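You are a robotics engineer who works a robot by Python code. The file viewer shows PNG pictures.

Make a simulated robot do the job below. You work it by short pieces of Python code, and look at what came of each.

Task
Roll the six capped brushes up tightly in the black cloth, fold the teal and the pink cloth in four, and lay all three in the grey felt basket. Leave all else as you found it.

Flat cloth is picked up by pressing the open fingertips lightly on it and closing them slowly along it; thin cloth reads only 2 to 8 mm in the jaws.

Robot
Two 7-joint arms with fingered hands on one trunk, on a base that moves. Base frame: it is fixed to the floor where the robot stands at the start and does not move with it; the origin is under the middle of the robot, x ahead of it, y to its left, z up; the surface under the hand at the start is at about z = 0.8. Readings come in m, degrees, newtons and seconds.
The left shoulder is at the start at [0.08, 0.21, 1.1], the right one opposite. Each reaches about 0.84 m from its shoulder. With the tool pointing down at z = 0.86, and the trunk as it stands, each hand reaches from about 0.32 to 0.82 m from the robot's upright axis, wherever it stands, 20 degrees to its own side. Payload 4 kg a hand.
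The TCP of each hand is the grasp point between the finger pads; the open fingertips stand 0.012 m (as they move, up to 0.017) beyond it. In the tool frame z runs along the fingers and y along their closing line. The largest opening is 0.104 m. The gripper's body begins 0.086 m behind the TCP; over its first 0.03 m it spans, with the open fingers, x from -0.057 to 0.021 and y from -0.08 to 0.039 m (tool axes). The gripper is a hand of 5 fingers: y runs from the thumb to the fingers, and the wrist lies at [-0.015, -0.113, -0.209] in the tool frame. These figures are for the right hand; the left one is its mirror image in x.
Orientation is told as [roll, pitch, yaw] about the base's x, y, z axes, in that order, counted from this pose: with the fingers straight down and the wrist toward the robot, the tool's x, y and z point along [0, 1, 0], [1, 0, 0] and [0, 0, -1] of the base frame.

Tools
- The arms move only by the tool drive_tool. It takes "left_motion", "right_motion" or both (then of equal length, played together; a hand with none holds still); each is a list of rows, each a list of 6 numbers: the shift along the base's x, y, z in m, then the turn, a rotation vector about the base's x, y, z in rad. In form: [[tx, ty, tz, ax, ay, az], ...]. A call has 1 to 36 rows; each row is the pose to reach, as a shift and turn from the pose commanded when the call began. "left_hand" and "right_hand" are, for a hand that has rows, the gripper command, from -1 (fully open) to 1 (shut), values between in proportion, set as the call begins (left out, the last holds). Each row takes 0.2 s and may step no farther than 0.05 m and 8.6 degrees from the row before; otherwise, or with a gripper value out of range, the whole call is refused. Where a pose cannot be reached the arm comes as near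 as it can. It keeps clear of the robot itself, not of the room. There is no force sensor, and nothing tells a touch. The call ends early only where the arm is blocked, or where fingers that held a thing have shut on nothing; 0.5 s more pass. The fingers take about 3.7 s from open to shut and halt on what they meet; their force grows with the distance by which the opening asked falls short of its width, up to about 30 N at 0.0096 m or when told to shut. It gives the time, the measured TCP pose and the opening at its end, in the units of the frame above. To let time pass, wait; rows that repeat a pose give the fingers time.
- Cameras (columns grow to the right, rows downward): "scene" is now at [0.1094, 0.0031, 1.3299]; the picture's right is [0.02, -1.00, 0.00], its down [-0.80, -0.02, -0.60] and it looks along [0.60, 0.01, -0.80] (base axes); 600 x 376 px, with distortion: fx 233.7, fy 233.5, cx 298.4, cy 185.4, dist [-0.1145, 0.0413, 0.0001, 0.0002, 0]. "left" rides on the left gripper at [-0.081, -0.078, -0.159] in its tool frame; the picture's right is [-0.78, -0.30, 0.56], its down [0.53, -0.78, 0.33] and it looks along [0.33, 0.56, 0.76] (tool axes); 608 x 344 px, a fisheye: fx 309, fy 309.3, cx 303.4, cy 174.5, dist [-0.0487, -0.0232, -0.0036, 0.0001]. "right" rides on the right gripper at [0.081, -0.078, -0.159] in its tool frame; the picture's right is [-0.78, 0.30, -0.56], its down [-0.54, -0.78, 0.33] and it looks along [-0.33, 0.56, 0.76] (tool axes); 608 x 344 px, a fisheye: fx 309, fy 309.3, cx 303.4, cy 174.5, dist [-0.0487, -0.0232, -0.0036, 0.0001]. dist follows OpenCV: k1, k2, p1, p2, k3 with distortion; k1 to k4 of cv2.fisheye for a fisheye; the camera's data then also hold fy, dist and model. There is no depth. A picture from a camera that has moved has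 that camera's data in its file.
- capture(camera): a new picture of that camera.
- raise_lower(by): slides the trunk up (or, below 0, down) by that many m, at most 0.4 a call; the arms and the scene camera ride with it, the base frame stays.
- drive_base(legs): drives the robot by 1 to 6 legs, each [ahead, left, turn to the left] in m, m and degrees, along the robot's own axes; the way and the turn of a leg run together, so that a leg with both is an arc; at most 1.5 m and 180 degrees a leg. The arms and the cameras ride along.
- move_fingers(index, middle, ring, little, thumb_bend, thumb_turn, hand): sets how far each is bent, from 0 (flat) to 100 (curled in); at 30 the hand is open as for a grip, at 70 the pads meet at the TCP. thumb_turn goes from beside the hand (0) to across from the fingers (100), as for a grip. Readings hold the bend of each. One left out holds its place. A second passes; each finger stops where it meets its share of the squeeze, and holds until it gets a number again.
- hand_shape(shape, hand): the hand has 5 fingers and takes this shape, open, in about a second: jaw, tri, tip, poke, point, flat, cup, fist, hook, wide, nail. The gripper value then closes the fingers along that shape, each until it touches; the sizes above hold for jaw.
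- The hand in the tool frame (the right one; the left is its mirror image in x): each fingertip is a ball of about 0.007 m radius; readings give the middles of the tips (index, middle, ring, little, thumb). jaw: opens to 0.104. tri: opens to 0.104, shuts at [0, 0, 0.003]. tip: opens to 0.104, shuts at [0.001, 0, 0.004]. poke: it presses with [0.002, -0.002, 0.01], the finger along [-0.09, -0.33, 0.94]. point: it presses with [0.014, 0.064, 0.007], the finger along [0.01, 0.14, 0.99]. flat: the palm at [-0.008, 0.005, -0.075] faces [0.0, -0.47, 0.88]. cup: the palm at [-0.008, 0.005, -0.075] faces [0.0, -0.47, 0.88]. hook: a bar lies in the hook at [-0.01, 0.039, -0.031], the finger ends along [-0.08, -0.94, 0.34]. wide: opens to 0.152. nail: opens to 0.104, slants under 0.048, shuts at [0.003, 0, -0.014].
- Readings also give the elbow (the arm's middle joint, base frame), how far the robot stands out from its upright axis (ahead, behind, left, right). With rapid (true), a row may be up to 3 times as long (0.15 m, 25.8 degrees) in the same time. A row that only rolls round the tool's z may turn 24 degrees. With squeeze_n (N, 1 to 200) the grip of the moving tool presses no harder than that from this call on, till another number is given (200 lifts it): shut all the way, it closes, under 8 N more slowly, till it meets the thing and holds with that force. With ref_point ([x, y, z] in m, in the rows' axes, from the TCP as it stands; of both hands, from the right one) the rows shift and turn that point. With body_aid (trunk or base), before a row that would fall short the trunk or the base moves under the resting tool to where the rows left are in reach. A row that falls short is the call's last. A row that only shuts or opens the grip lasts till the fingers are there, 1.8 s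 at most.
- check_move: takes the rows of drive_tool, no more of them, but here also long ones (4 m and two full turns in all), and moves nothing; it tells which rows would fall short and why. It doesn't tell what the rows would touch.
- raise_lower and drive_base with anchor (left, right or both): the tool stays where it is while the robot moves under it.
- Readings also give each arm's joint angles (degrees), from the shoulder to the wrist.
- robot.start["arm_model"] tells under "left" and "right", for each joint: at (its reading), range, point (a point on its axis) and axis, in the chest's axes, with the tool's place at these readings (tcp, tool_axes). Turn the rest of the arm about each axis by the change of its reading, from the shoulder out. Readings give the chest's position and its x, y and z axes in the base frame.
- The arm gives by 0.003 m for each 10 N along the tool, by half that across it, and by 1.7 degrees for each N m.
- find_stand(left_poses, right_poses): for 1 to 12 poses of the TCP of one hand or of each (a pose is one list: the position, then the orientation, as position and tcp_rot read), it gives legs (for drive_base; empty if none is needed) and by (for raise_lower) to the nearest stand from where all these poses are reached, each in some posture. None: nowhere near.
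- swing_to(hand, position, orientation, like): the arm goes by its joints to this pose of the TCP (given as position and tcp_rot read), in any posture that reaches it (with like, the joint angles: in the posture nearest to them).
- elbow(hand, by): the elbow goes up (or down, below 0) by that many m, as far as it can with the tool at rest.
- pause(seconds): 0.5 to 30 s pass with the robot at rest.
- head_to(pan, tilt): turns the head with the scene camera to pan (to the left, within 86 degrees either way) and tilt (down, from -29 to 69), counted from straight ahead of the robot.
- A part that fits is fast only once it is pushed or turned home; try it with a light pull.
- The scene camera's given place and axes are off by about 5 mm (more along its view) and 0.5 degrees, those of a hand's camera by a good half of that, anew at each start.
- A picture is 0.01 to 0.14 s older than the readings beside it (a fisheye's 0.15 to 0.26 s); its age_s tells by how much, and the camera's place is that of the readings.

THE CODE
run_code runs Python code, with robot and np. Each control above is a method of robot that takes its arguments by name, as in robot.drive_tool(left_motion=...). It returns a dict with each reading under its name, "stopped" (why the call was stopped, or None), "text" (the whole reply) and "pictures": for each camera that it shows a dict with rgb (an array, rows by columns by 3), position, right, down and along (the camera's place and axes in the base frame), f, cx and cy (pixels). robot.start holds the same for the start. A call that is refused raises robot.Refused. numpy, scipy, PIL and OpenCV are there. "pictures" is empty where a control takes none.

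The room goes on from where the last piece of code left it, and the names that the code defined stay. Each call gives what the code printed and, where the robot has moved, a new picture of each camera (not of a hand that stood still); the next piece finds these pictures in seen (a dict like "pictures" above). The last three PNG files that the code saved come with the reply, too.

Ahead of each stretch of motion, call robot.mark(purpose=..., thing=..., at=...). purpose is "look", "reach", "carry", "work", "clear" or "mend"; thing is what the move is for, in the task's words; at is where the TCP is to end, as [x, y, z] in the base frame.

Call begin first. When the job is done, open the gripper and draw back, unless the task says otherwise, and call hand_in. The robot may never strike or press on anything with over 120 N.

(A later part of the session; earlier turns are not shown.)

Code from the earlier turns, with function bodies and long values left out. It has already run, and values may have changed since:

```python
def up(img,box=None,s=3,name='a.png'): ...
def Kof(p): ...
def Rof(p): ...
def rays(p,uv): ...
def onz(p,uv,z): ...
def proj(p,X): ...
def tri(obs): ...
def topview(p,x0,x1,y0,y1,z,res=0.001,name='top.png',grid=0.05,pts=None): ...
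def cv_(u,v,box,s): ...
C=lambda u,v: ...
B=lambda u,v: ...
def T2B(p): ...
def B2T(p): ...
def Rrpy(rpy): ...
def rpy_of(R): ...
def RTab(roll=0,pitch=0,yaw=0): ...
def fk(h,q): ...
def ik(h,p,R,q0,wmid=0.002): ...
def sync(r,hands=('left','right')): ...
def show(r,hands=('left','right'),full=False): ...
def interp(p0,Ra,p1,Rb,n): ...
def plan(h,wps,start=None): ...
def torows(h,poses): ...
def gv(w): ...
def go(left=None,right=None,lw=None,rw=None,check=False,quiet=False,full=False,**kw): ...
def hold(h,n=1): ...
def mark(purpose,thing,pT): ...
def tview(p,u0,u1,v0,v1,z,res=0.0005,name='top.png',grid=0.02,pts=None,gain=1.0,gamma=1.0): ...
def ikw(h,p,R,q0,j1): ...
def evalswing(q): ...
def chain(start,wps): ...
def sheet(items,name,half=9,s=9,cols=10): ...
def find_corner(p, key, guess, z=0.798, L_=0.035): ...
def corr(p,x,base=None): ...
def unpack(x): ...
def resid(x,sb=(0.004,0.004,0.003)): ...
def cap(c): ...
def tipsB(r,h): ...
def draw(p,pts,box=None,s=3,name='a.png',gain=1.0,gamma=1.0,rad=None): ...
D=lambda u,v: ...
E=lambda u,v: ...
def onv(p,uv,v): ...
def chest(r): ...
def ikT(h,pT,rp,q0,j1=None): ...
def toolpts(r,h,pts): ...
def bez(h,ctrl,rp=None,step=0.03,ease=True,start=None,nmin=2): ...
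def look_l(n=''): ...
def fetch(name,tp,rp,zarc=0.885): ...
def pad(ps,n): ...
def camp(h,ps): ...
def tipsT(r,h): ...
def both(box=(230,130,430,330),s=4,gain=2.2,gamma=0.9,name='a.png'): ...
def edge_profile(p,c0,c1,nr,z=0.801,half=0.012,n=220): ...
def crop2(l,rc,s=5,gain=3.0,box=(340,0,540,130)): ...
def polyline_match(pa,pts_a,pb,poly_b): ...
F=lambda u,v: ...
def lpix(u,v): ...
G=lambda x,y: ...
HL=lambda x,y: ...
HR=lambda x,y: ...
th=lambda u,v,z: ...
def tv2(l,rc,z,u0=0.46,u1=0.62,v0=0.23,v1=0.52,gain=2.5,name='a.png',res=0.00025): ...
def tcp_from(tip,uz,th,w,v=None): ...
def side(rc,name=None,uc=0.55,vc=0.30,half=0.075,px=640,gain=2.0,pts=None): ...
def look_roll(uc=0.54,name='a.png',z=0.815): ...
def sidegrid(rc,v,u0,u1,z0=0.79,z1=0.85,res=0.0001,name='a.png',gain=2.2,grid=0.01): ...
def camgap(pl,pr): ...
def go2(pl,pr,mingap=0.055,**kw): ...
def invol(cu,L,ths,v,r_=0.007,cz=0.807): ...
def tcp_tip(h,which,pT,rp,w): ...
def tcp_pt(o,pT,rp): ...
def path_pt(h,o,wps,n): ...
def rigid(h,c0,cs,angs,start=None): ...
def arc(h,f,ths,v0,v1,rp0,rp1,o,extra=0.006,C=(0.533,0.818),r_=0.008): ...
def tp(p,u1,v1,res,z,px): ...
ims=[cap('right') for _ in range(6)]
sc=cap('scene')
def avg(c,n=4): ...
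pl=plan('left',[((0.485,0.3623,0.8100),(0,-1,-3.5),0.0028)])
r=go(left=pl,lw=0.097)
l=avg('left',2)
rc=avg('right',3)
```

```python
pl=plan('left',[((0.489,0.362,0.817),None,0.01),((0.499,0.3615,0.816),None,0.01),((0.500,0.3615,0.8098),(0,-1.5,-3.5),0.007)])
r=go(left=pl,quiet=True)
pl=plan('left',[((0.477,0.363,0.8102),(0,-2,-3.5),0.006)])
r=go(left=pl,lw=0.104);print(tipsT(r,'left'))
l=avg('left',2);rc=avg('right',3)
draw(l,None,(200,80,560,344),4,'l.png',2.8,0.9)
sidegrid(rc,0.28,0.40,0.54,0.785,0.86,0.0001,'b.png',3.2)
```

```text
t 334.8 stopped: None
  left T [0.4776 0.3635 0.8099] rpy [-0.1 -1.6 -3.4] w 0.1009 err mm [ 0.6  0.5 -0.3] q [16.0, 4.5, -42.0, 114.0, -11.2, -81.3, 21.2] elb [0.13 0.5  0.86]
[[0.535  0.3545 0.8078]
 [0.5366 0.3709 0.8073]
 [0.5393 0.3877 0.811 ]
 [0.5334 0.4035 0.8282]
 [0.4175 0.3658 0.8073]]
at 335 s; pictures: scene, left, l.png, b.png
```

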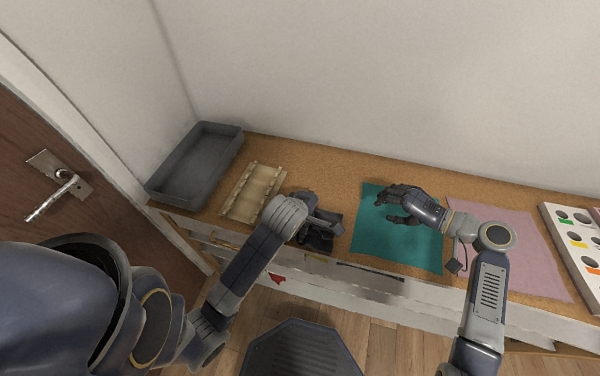

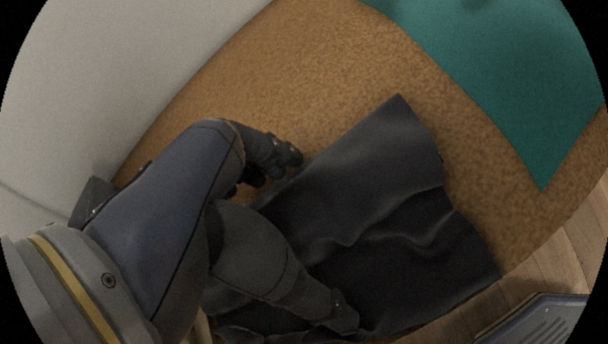

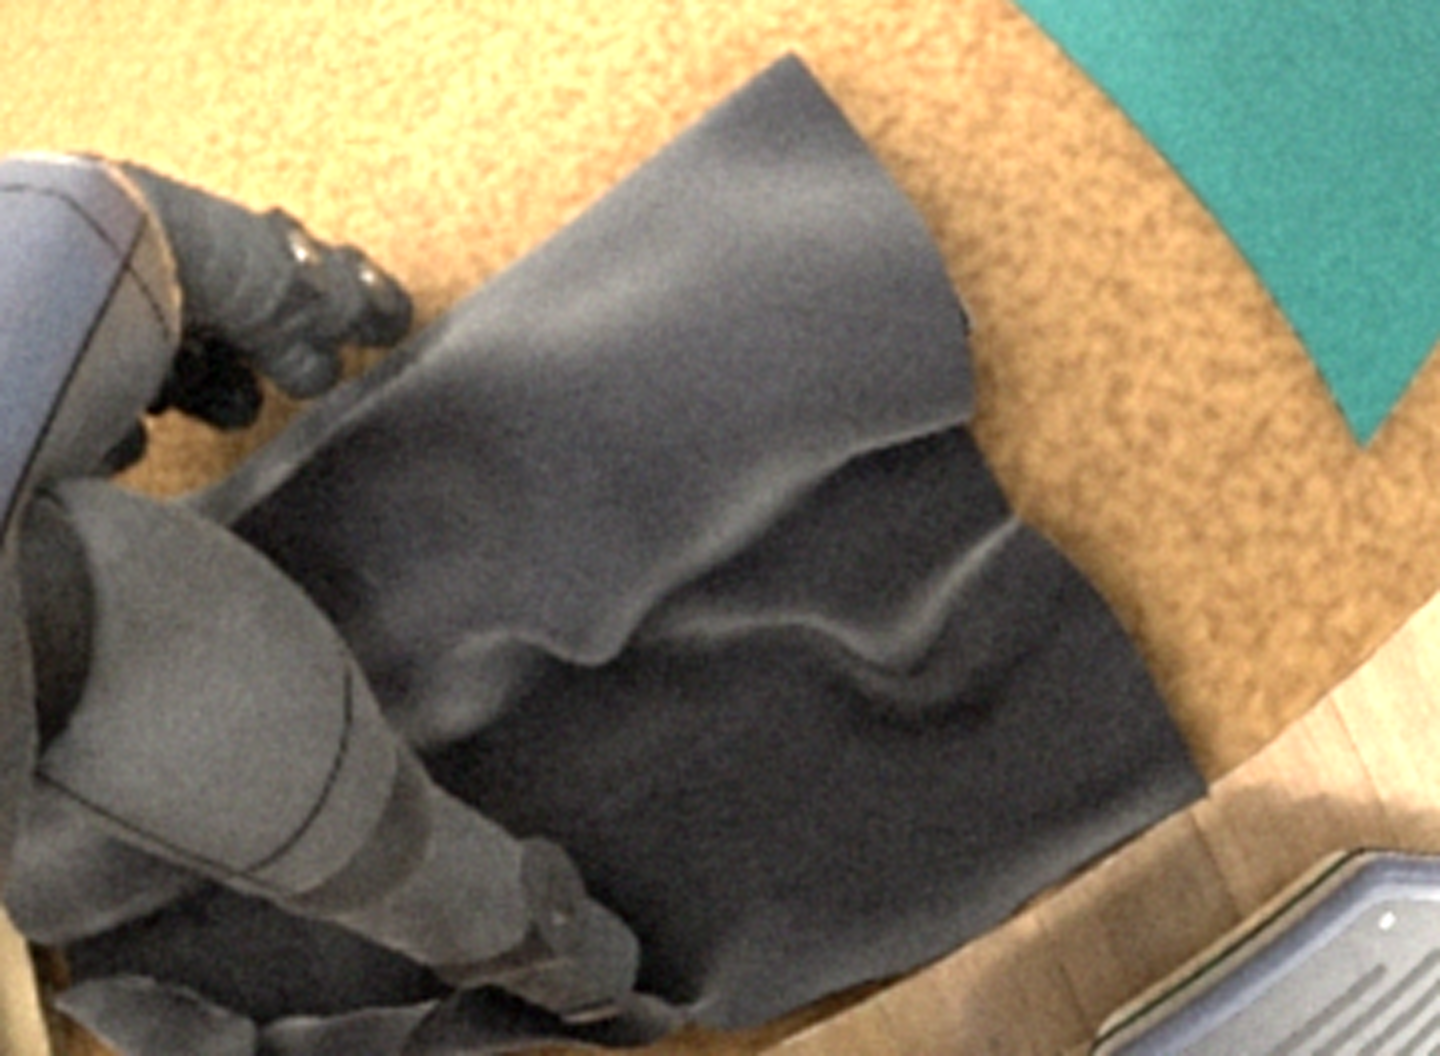

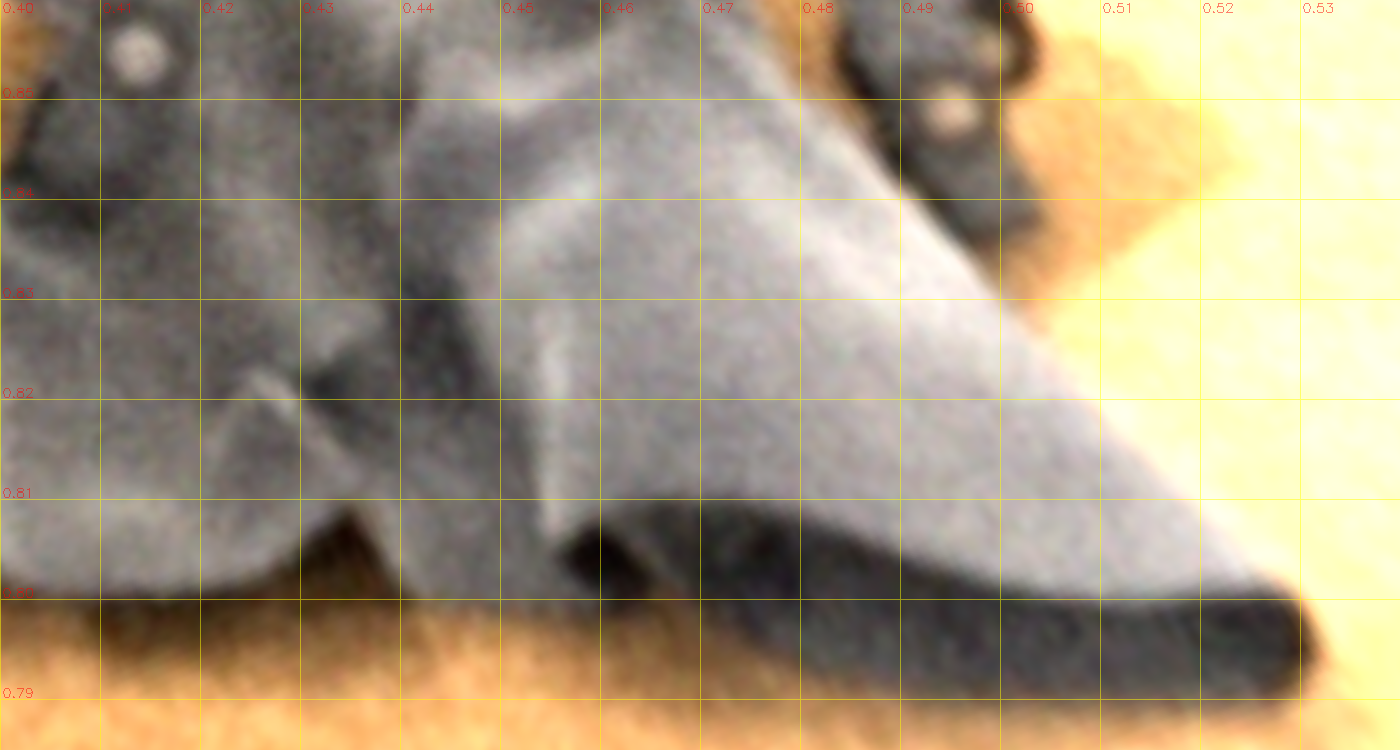

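```python
mark('reach','roll of brushes',(0.495,0.363,0.845))
pl=bez('left',[(0.478,0.363,0.835),(0.495,0.363,0.847)],(0,-2,-3.5),step=0.02,nmin=3)
r=go(left=pl,quiet=True)
r=robot.hand_shape(shape='nail',hand='left');show(r,('left',),True)
pl=plan('left',[((0.495,0.363,0.835),(0,0,-3.5),0.0018)])
r=go(left=pl,lw=0.058,full=True);print(tipsT(r,'left'))
l=avg('left',2);rc=avg('right',3)
draw(l,None,(160,80,520,344),4,'l.png',2.8,0.9)
side(rc,'r.png',0.49,0.36,0.07,1000,2.4)
```

```text
t 336.9 stopped: None
  left T [0.4957 0.3638 0.8469] rpy [-0.1 -1.7 -3.3] w 0.0925 err mm [ 0.7  0.8 -0.1] q [13.7, 14.2, -41.0, 114.3, -6.4, -89.5, 23.6] elb [0.18 0.52 0.87]
    tips [[-0.0007, 0.0583, 0.0023], [0.0088, -0.0038, -0.0428], [0.025, -0.0073, -0.0519], [0.0364, -0.0084, -0.0576], [0.0004, -0.059, 0.0017]] [31.0, 90.0, 93.0, 94.0, 35.0, 98.0]
t 338.8 stopped: None
  left T [0.4959 0.3634 0.835 ] rpy [ 0.   0.  -3.3] w 0.0576 err mm [0.9 0.4 0. ] q [15.6, 14.6, -43.1, 112.4, -5.3, -89.2, 24.3] elb [0.18 0.52 0.87]
    tips [[0.0005, 0.036, -0.0068], [0.009, -0.0046, -0.0469], [0.0248, -0.0062, -0.0551], [0.0372, -0.0081, -0.0612], [-0.0003, -0.0371, -0.008]] [52.0, 93.0, 95.0, 96.0, 38.0, 100.0]
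[[0.5319 0.3618 0.8418]
 [0.4918 0.3726 0.8819]
 [0.4911 0.3885 0.8901]
 [0.4899 0.401  0.8962]
 [0.4588 0.3652 0.843 ]]
at 339 s; pictures: scene, left, l.png, r.png
```

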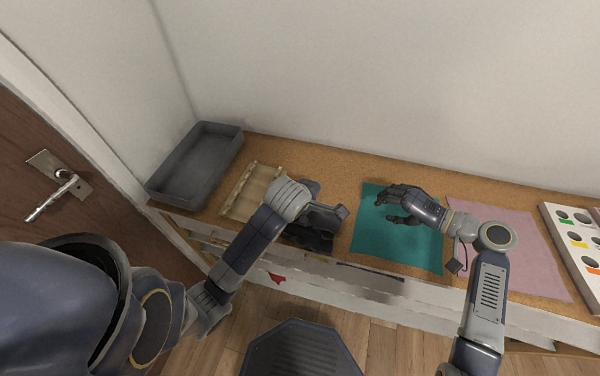

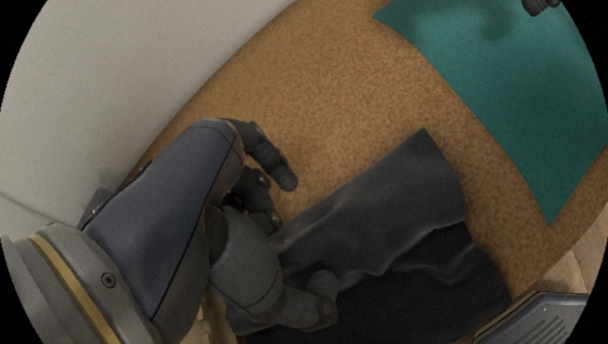

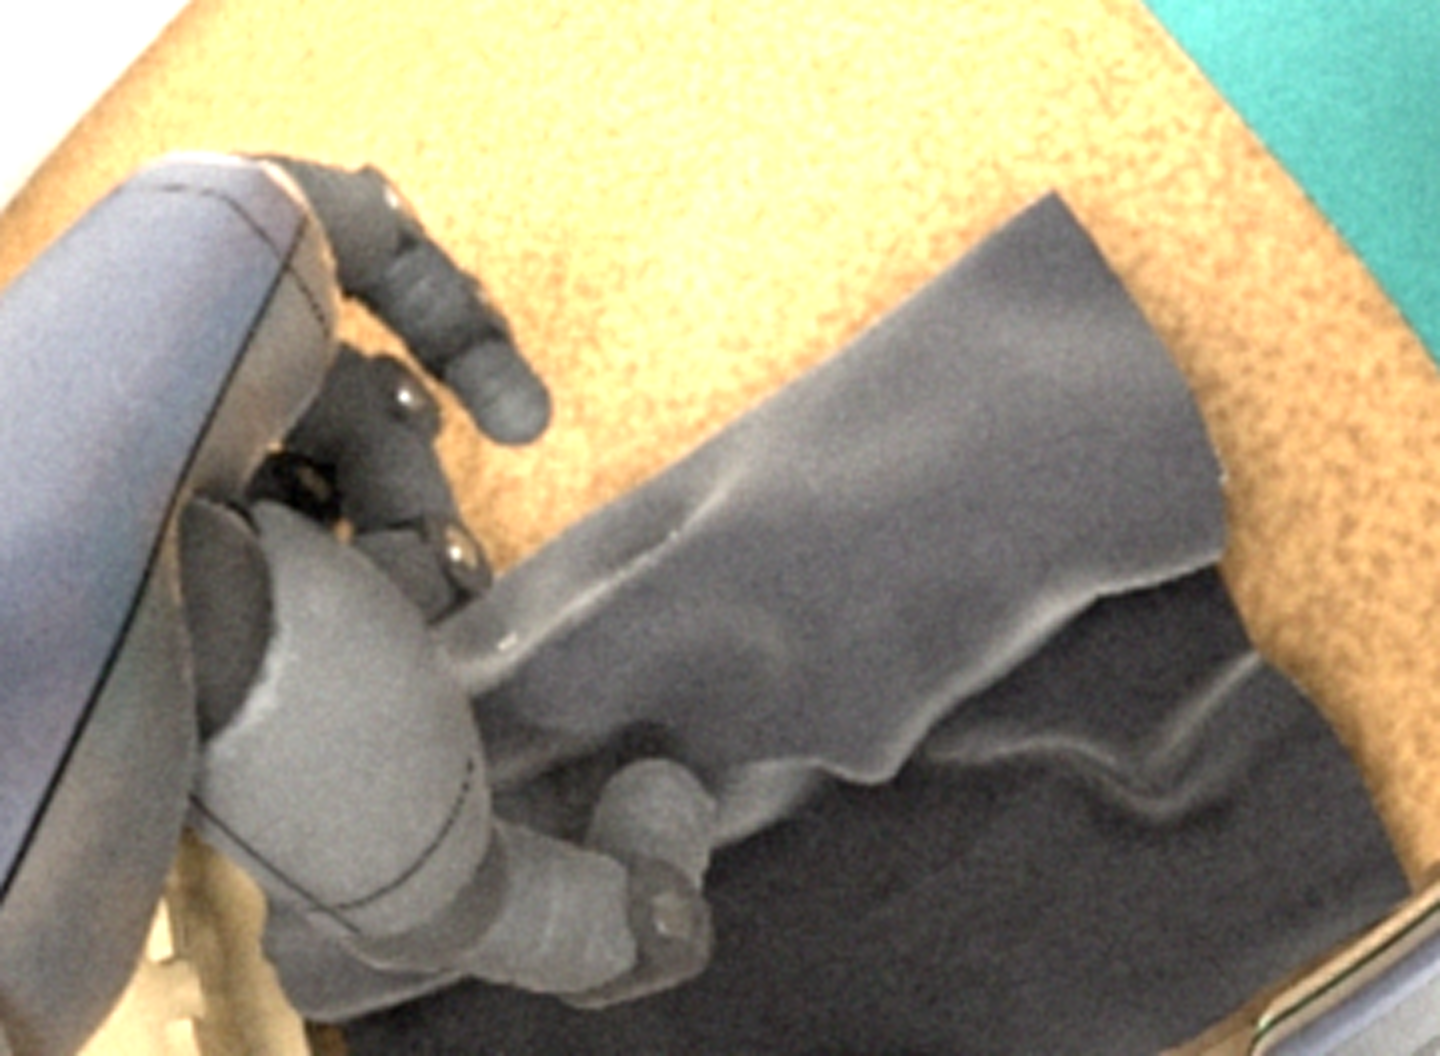

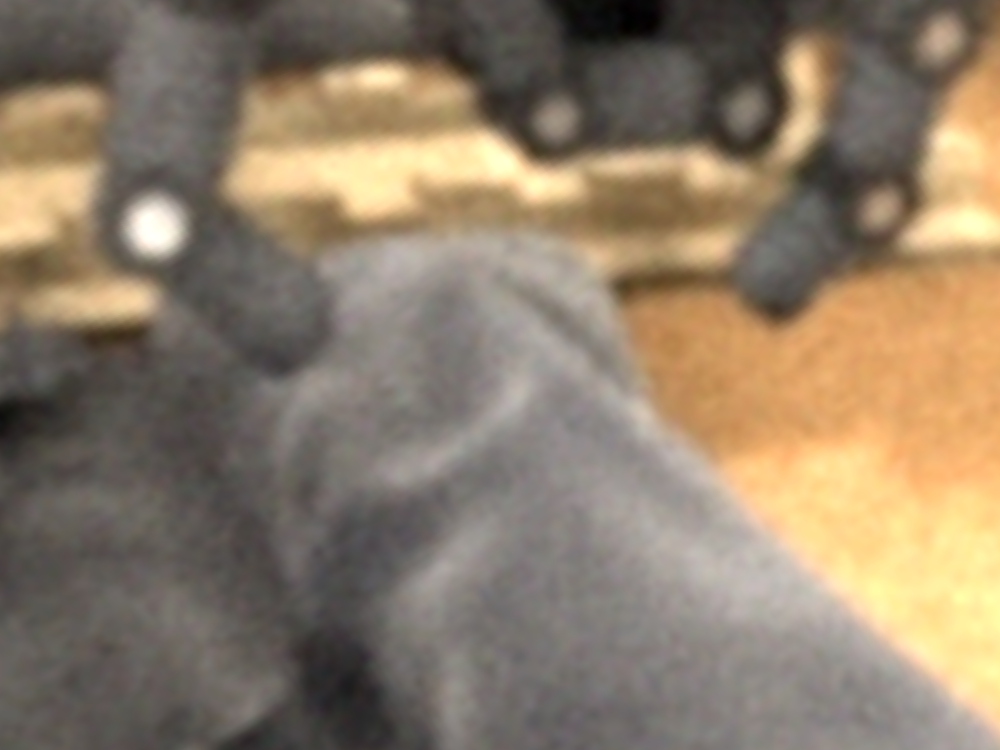

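```python
pl=plan('left',[((0.495,0.361,0.808),(0,0.8,-3.5),0.01),((0.495,0.361,0.7995),None,0.003)])
r=go(left=pl,full=True);print(tipsT(r,'left'))
l=avg('left',2);rc=avg('right',3)
draw(l,None,(160,80,520,344),4,'l.png',2.8,0.9)
side(rc,'r.png',0.49,0.33,0.07,1000,2.4)
```

```text
t 340.3 stopped: None
  left T [0.4954 0.3616 0.8009] rpy [-0.1  0.8 -3.3] w 0.0575 err mm [0.4 0.6 1.4] q [16.5, 10.4, -43.2, 108.6, -7.2, -82.7, 23.4] elb [0.16 0.51 0.86]
    tips [[0.0005, 0.036, -0.0068], [0.009, -0.0046, -0.0469], [0.0248, -0.0062, -0.0551], [0.0372, -0.0081, -0.0612], [-0.0003, -0.0371, -0.008]] [52.0, 93.0, 95.0, 96.0, 38.0, 100.0]
[[0.5315 0.36   0.8072]
 [0.492  0.3709 0.8478]
 [0.4914 0.3868 0.856 ]
 [0.4903 0.3993 0.8621]
 [0.4585 0.3634 0.8094]]
at 340 s; pictures: scene, left, l.png, r.png
```

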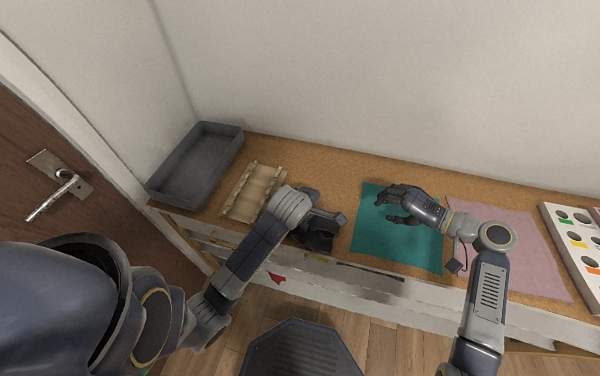

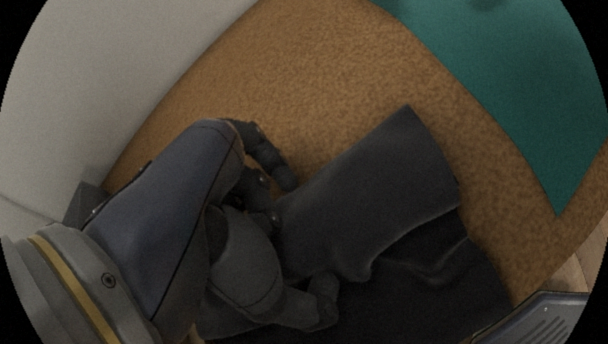

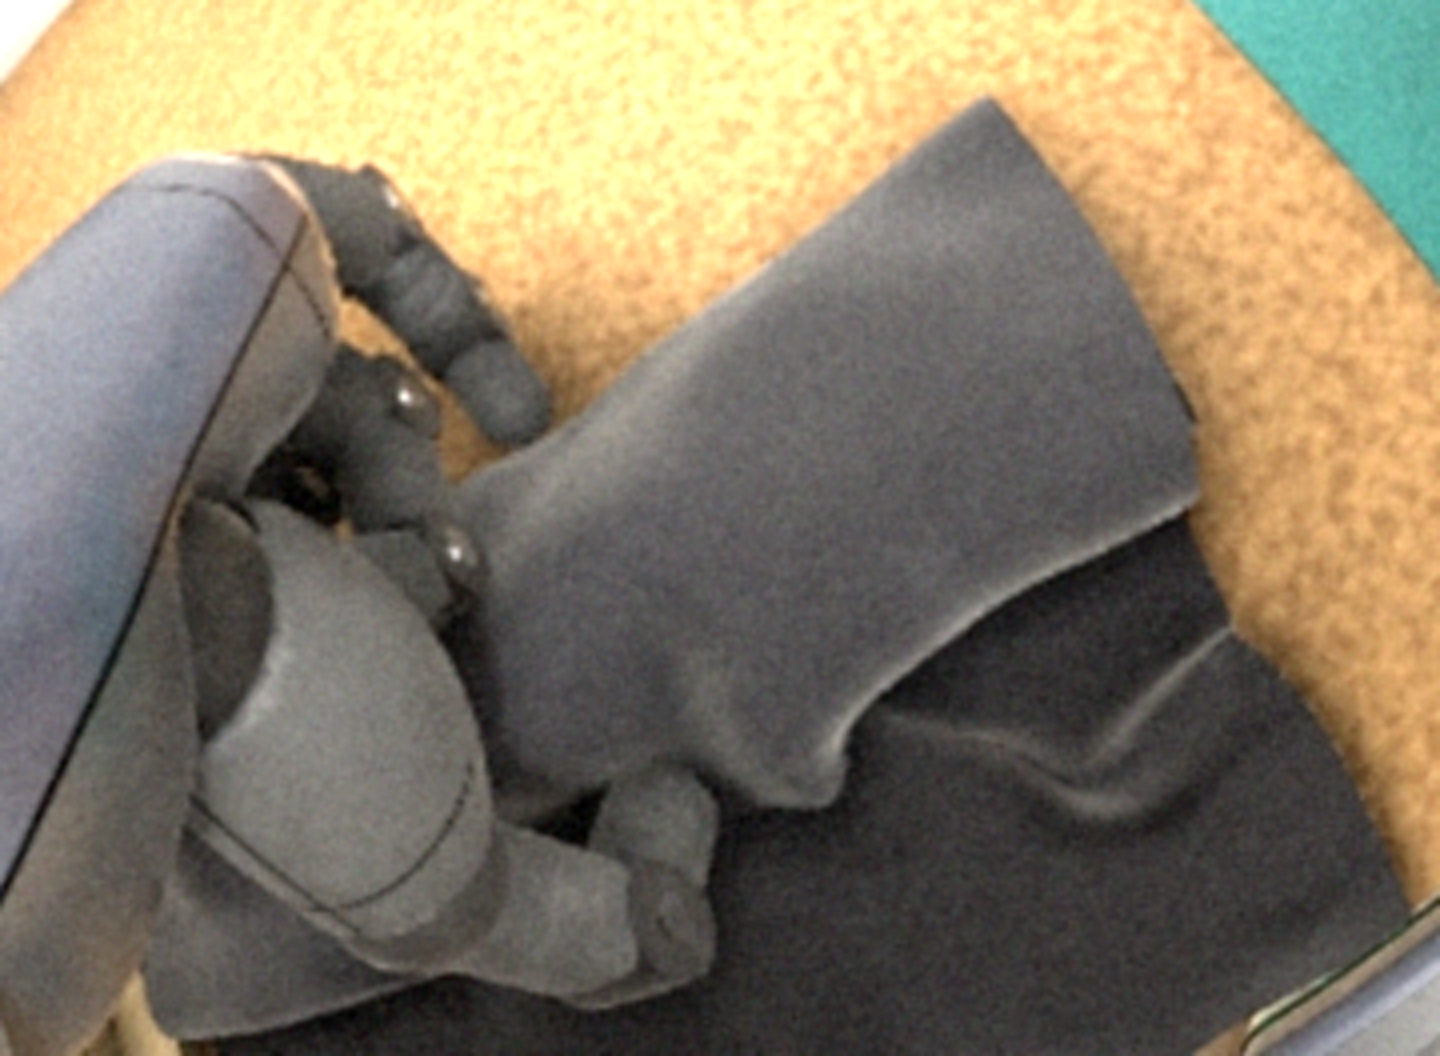

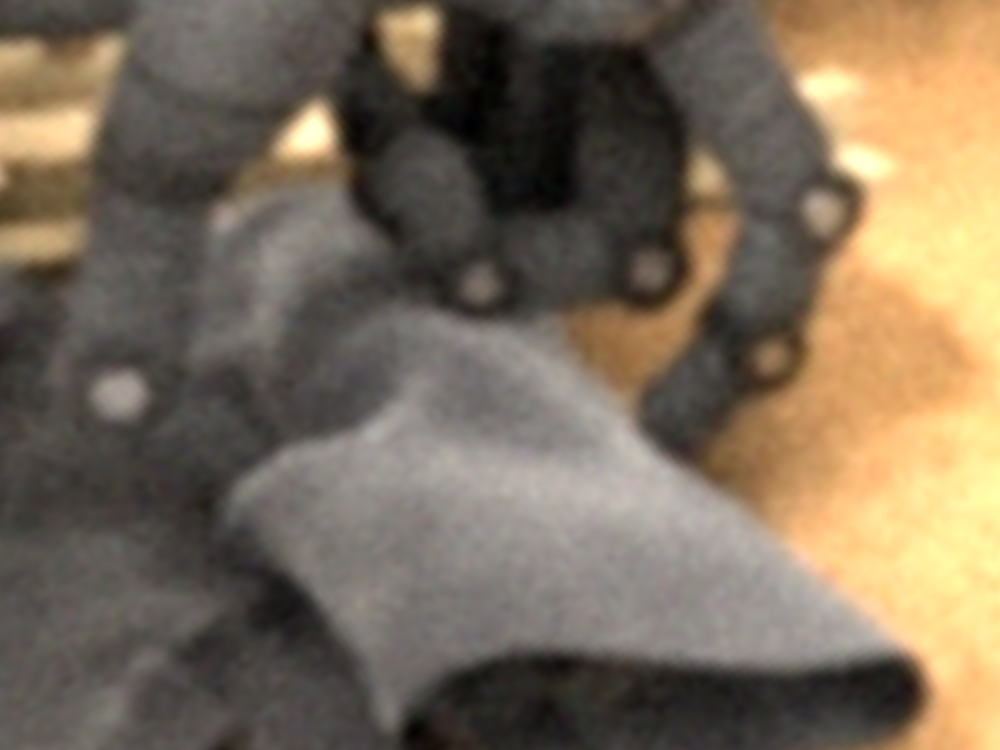

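```python
mark('work','roll of brushes',(0.495,0.361,0.797))
pl=plan('left',[((0.495,0.361,0.7972),(0,-0.3,-3.5),0.0008)])
pl+=[pl[-1]]*3
r=go(left=pl,lw=0.028,squeeze_n=7,full=True);print(tipsT(r,'left'))
l=avg('left',2);rc=avg('right',3)
draw(l,None,(160,80,520,344),4,'l.png',2.8,0.9)
side(rc,'r.png',0.49,0.31,0.07,1000,2.6)
```

```text
t 341.9 stopped: None
  left T [0.4956 0.3618 0.7985] rpy [-0.  -0.4 -3.2] w 0.0387 err mm [0.6 0.8 1.3] q [16.8, 8.8, -43.3, 108.8, -8.6, -80.7, 23.1] elb [0.15 0.51 0.86]
    tips [[-0.0011, 0.0252, -0.0125], [0.0098, -0.0041, -0.0555], [0.0252, -0.0066, -0.0639], [0.0371, -0.0071, -0.0676], [-0.0007, -0.0304, -0.0136]] [66.0, 99.0, 100.0, 100.0, 40.0, 100.0]
[[0.5206 0.3593 0.8112]
 [0.4916 0.3719 0.854 ]
 [0.4899 0.3874 0.8624]
 [0.4901 0.3993 0.866 ]
 [0.4651 0.3628 0.8119]]
at 342 s; pictures: scene, left, l.png, r.png
```

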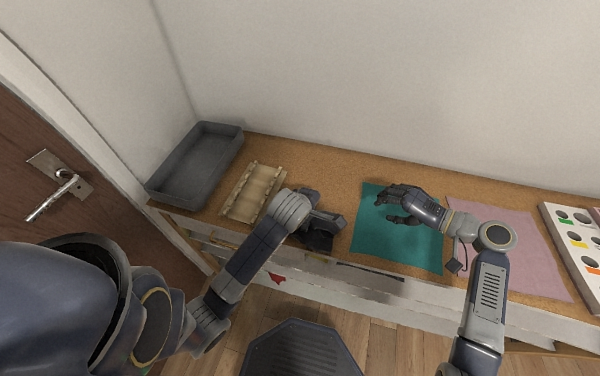

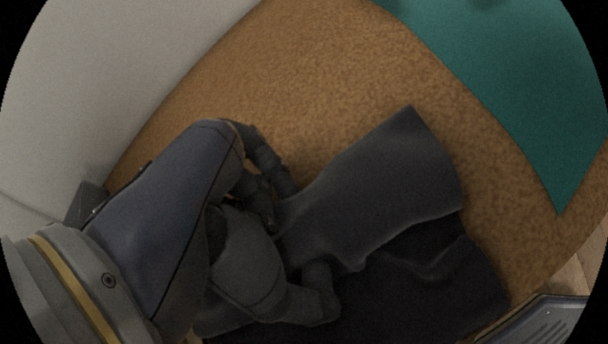

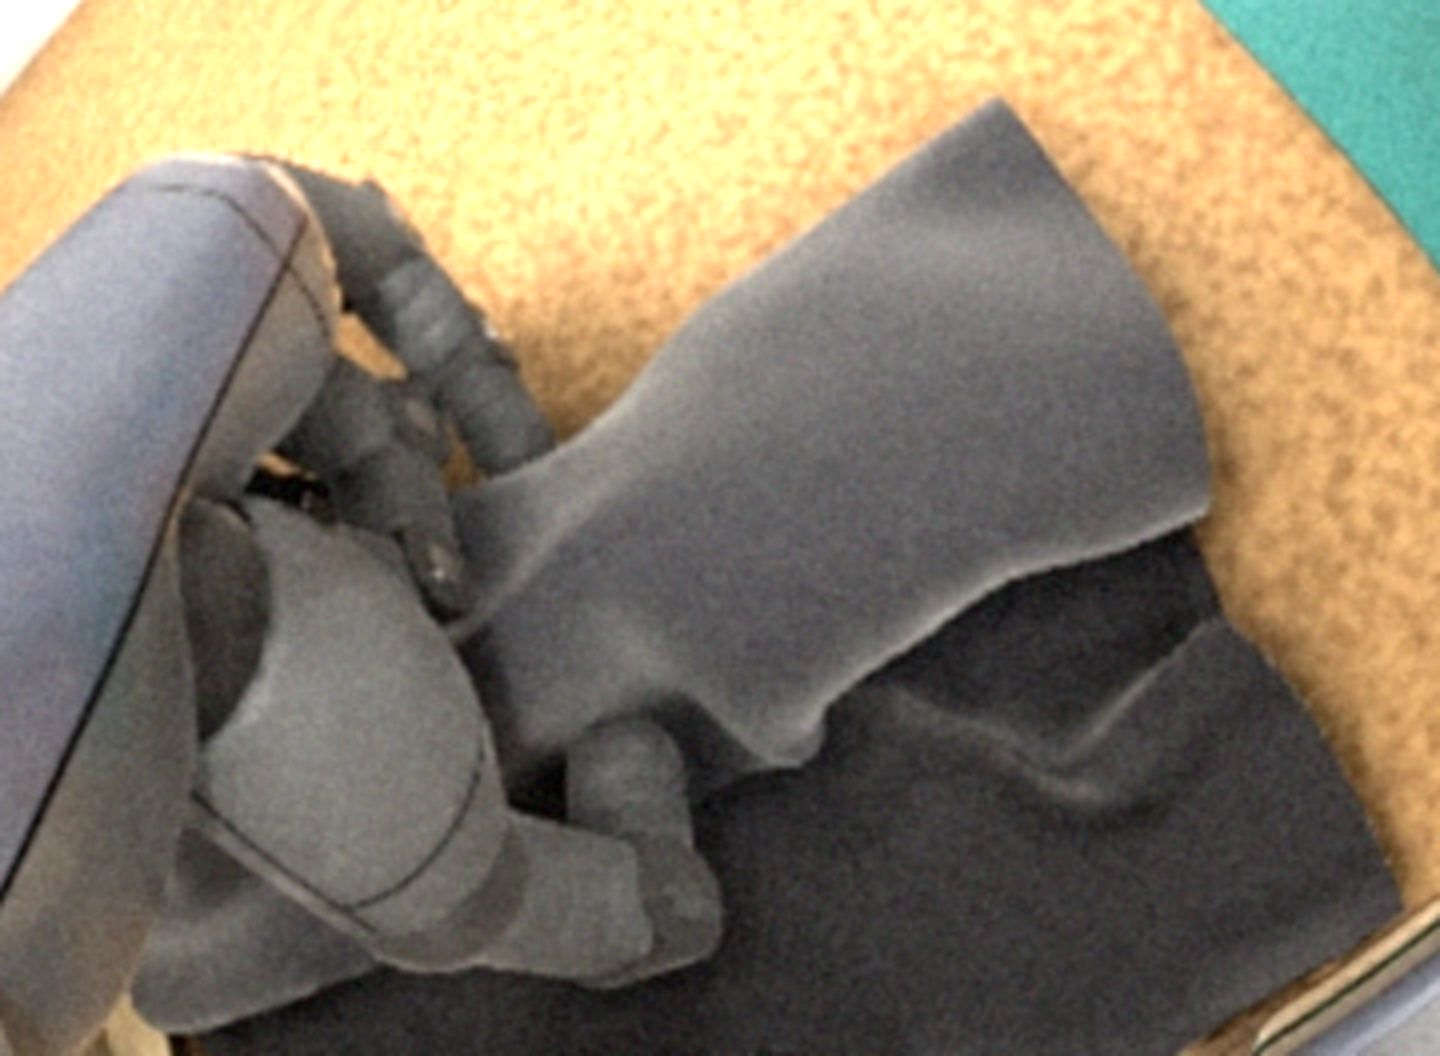

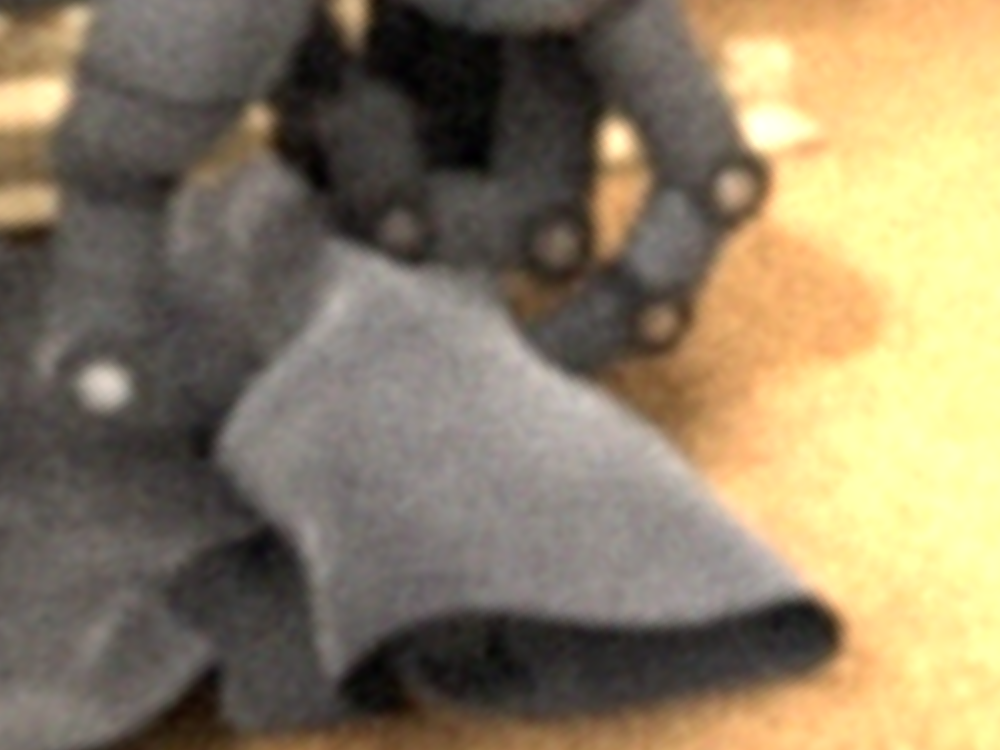

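```python
r=go(left=plan('left',[((0.4925,0.361,0.7972),None,0.001)]),lw=0.050,full=True);print(tipsT(r,'left'))
tz=np.array(r['left_fingertips'])[[0,4],2].mean()
z=0.8072+tz-0.0016
print('z',z)
r=go(left=plan('left',[((0.4925,0.361,z),(0,0.3,-3.5),0.002)]),full=True);print(tipsT(r,'left'))
```

```text
t 343.1 stopped: None
  left T [0.4936 0.3615 0.7972] rpy [ 0.  -0.3 -3.3] w 0.0503 err mm [1.1 0.5 0. ] q [16.9, 8.3, -43.4, 109.1, -8.9, -80.7, 22.9] elb [0.15 0.51 0.86]
    tips [[-0.0012, 0.0316, -0.0117], [0.0091, -0.0028, -0.0471], [0.0246, -0.0065, -0.0562], [0.0356, -0.008, -0.062], [0.0003, -0.0326, -0.0131]] [58.0, 93.0, 95.0, 96.0, 38.0, 100.0]
[[0.525  0.3585 0.8091]
 [0.4911 0.3707 0.8443]
 [0.4882 0.3864 0.8534]
 [0.4873 0.3975 0.8592]
 [0.461  0.3637 0.8101]]
z 0.7932
t 343.8 stopped: None
  left T [0.4937 0.3618 0.7963] rpy [-0.1  0.  -3.3] w 0.05 err mm [1.2 0.8 3.1] q [17.0, 8.3, -43.2, 108.8, -8.4, -80.6, 22.7] elb [0.15 0.51 0.86]
    tips [[0.0004, 0.0323, -0.0115], [0.009, -0.0041, -0.0484], [0.0246, -0.0065, -0.0562], [0.0356, -0.008, -0.062], [-0.0014, -0.0326, -0.0129]] [58.0, 93.0, 95.0, 96.0, 38.0, 100.0]
[[0.5259 0.3604 0.8078]
 [0.4901 0.3711 0.8447]
 [0.4886 0.3868 0.8525]
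 [0.4877 0.3979 0.8582]
 [0.461  0.3623 0.8092]]
at 344 s; pictures: scene, left
```

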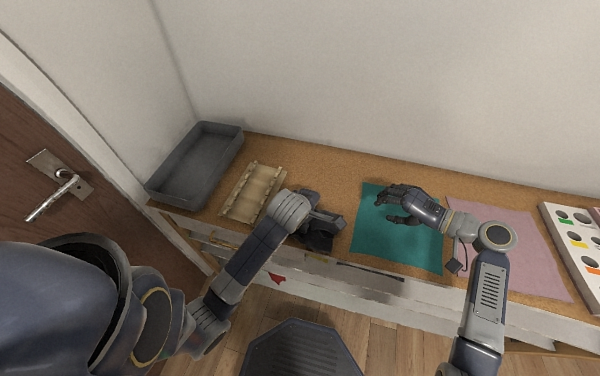

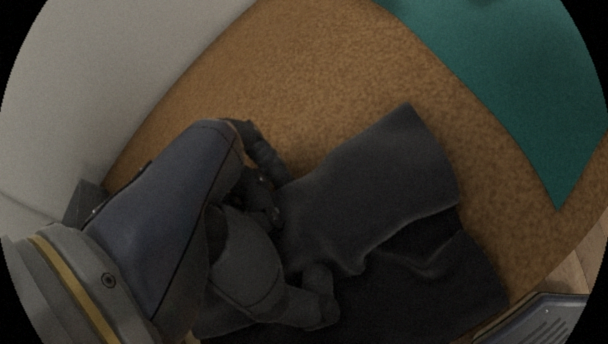

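```python
r=go(left=plan('left',[((0.4925,0.361,0.7937),None,0.001)])*5,lw=0.015,squeeze_n=10,full=True);print(tipsT(r,'left'))
l=avg('left',2);rc=avg('right',3)
draw(l,None,(160,80,520,344),4,'l.png',2.8,0.9)
side(rc,'r.png',0.49,0.31,0.07,1000,2.6)
```

```text
t 345.5 stopped: None
  left T [0.4932 0.3618 0.7962] rpy [-0.2  0.  -3.3] w 0.0413 err mm [0.7 0.8 2.5] q [17.0, 8.3, -43.2, 108.9, -8.4, -80.6, 22.8] elb [0.15 0.51 0.86]
    tips [[-0.0012, 0.0279, -0.0146], [0.0089, -0.0028, -0.0532], [0.0257, -0.0067, -0.0609], [0.0374, -0.0071, -0.0653], [-0.002, -0.0292, -0.0151]] [64.0, 97.0, 99.0, 99.0, 42.0, 100.0]
[[0.5209 0.3591 0.8108]
 [0.4909 0.3711 0.8494]
 [0.488  0.3881 0.857 ]
 [0.4882 0.3998 0.8614]
 [0.4639 0.3616 0.8113]]
at 346 s; pictures: scene, left, l.png, r.png
```

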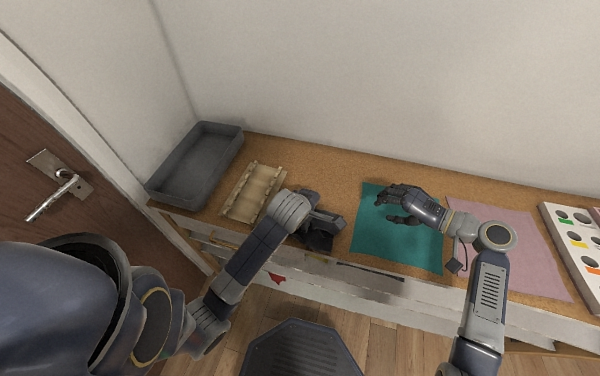

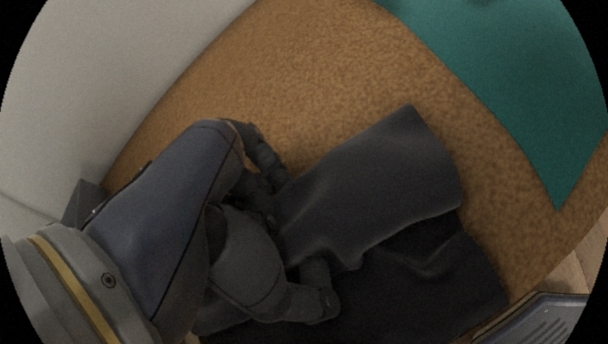

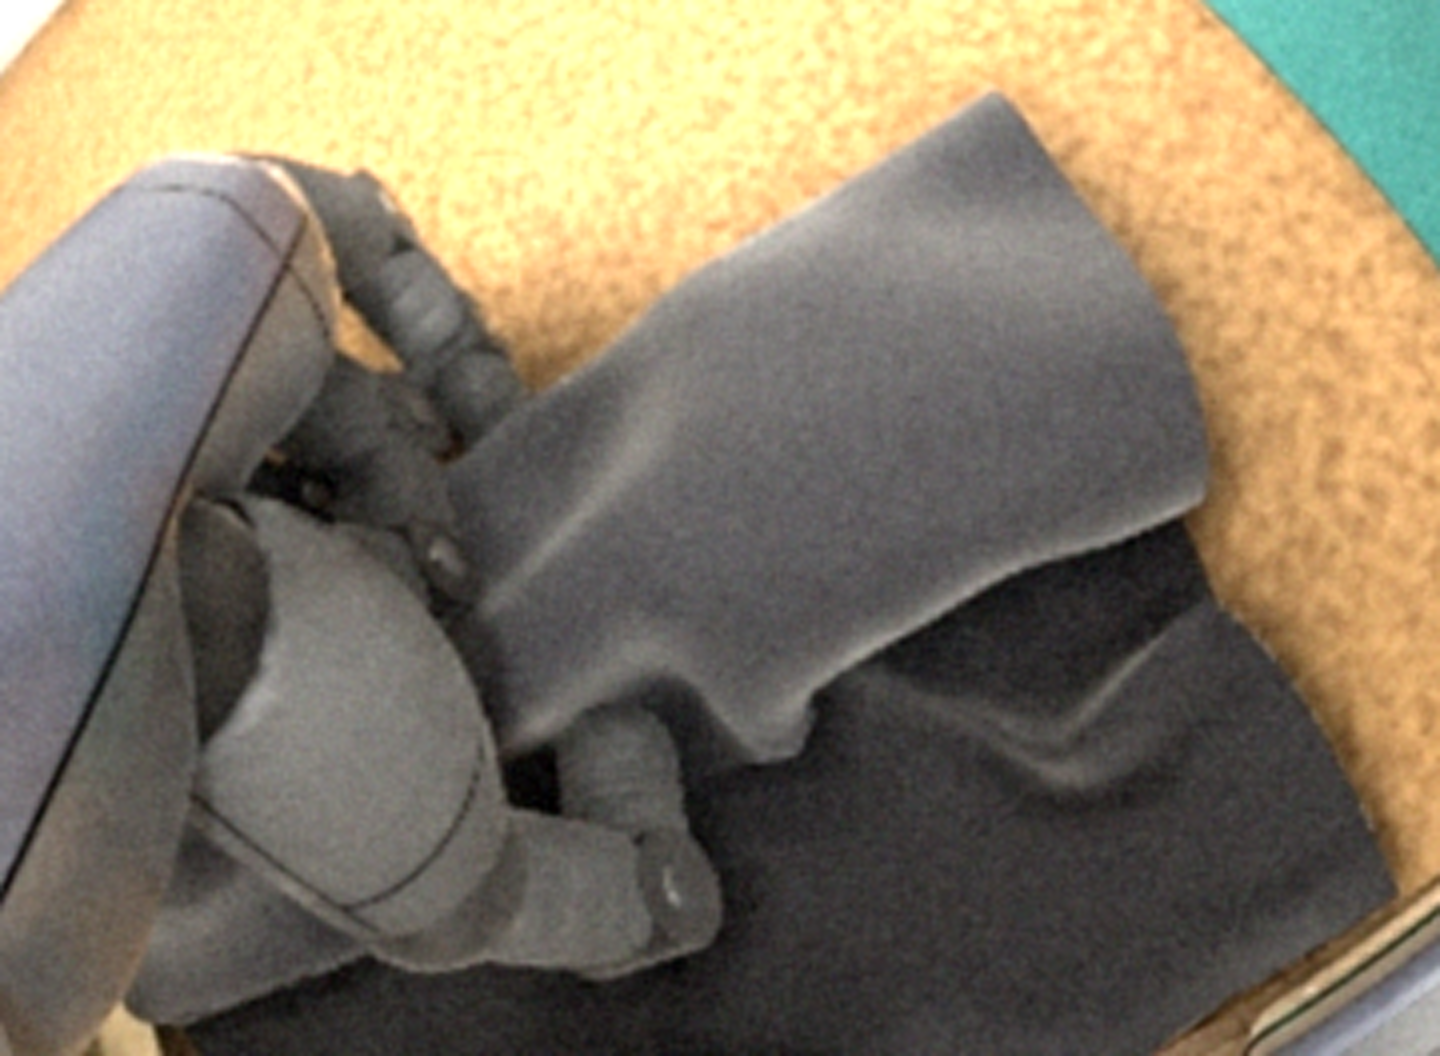

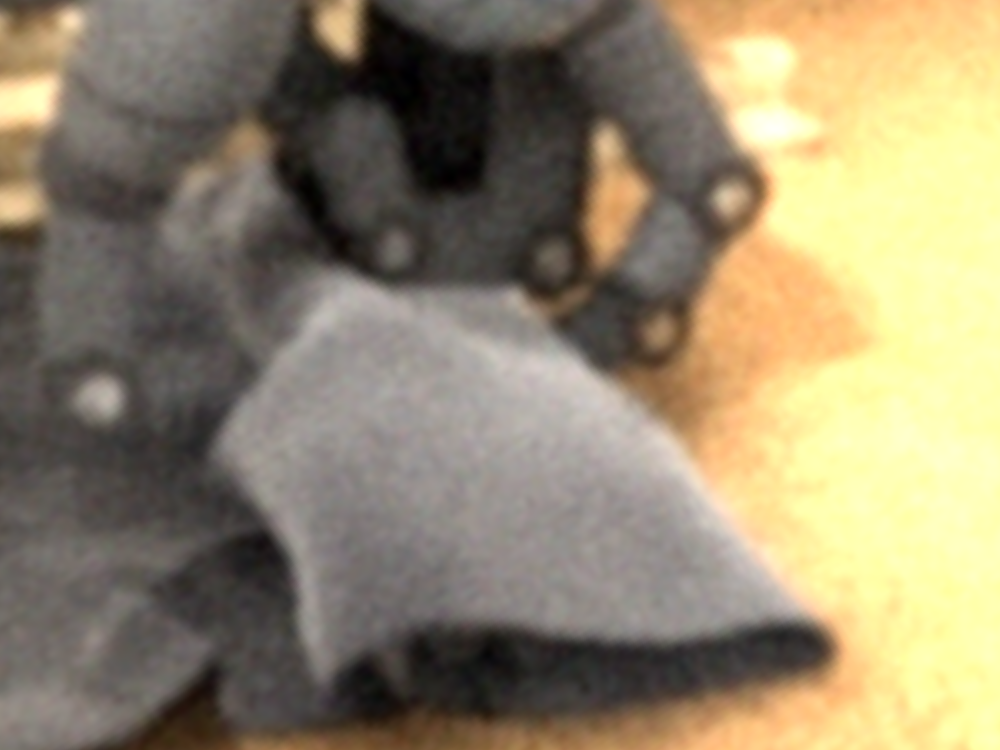

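```python
r=go(left=plan('left',[((0.4925,0.361,0.808),None,0.003)]),lw=0.031,squeeze_n=10,full=True);print(tipsT(r,'left'))
l=avg('left',2);rc=avg('right',3)
draw(l,None,(160,80,520,344),4,'l.png',2.8,0.9)
side(rc,'r.png',0.49,0.31,0.07,1000,2.6)
```

```text
t 347.0 stopped: None
  left T [0.4929 0.3618 0.808 ] rpy [-0.1  0.2 -3.3] w 0.0265 err mm [0.4 0.8 0. ] q [16.3, 10.0, -43.0, 110.2, -7.6, -83.5, 23.2] elb [0.16 0.51 0.86]
    tips [[-0.0024, 0.0184, -0.0159], [0.0086, -0.0024, -0.0577], [0.0245, -0.005, -0.0637], [0.0375, -0.0065, -0.0682], [-0.0024, -0.0182, -0.0173]] [72.0, 99.0, 100.0, 100.0, 50.0, 100.0]
[[0.5111 0.3584 0.8238]
 [0.4912 0.3706 0.8657]
 [0.4895 0.3866 0.8717]
 [0.4888 0.3997 0.8762]
 [0.4746 0.3605 0.8254]]
at 347 s; pictures: scene, left, l.png, r.png
```

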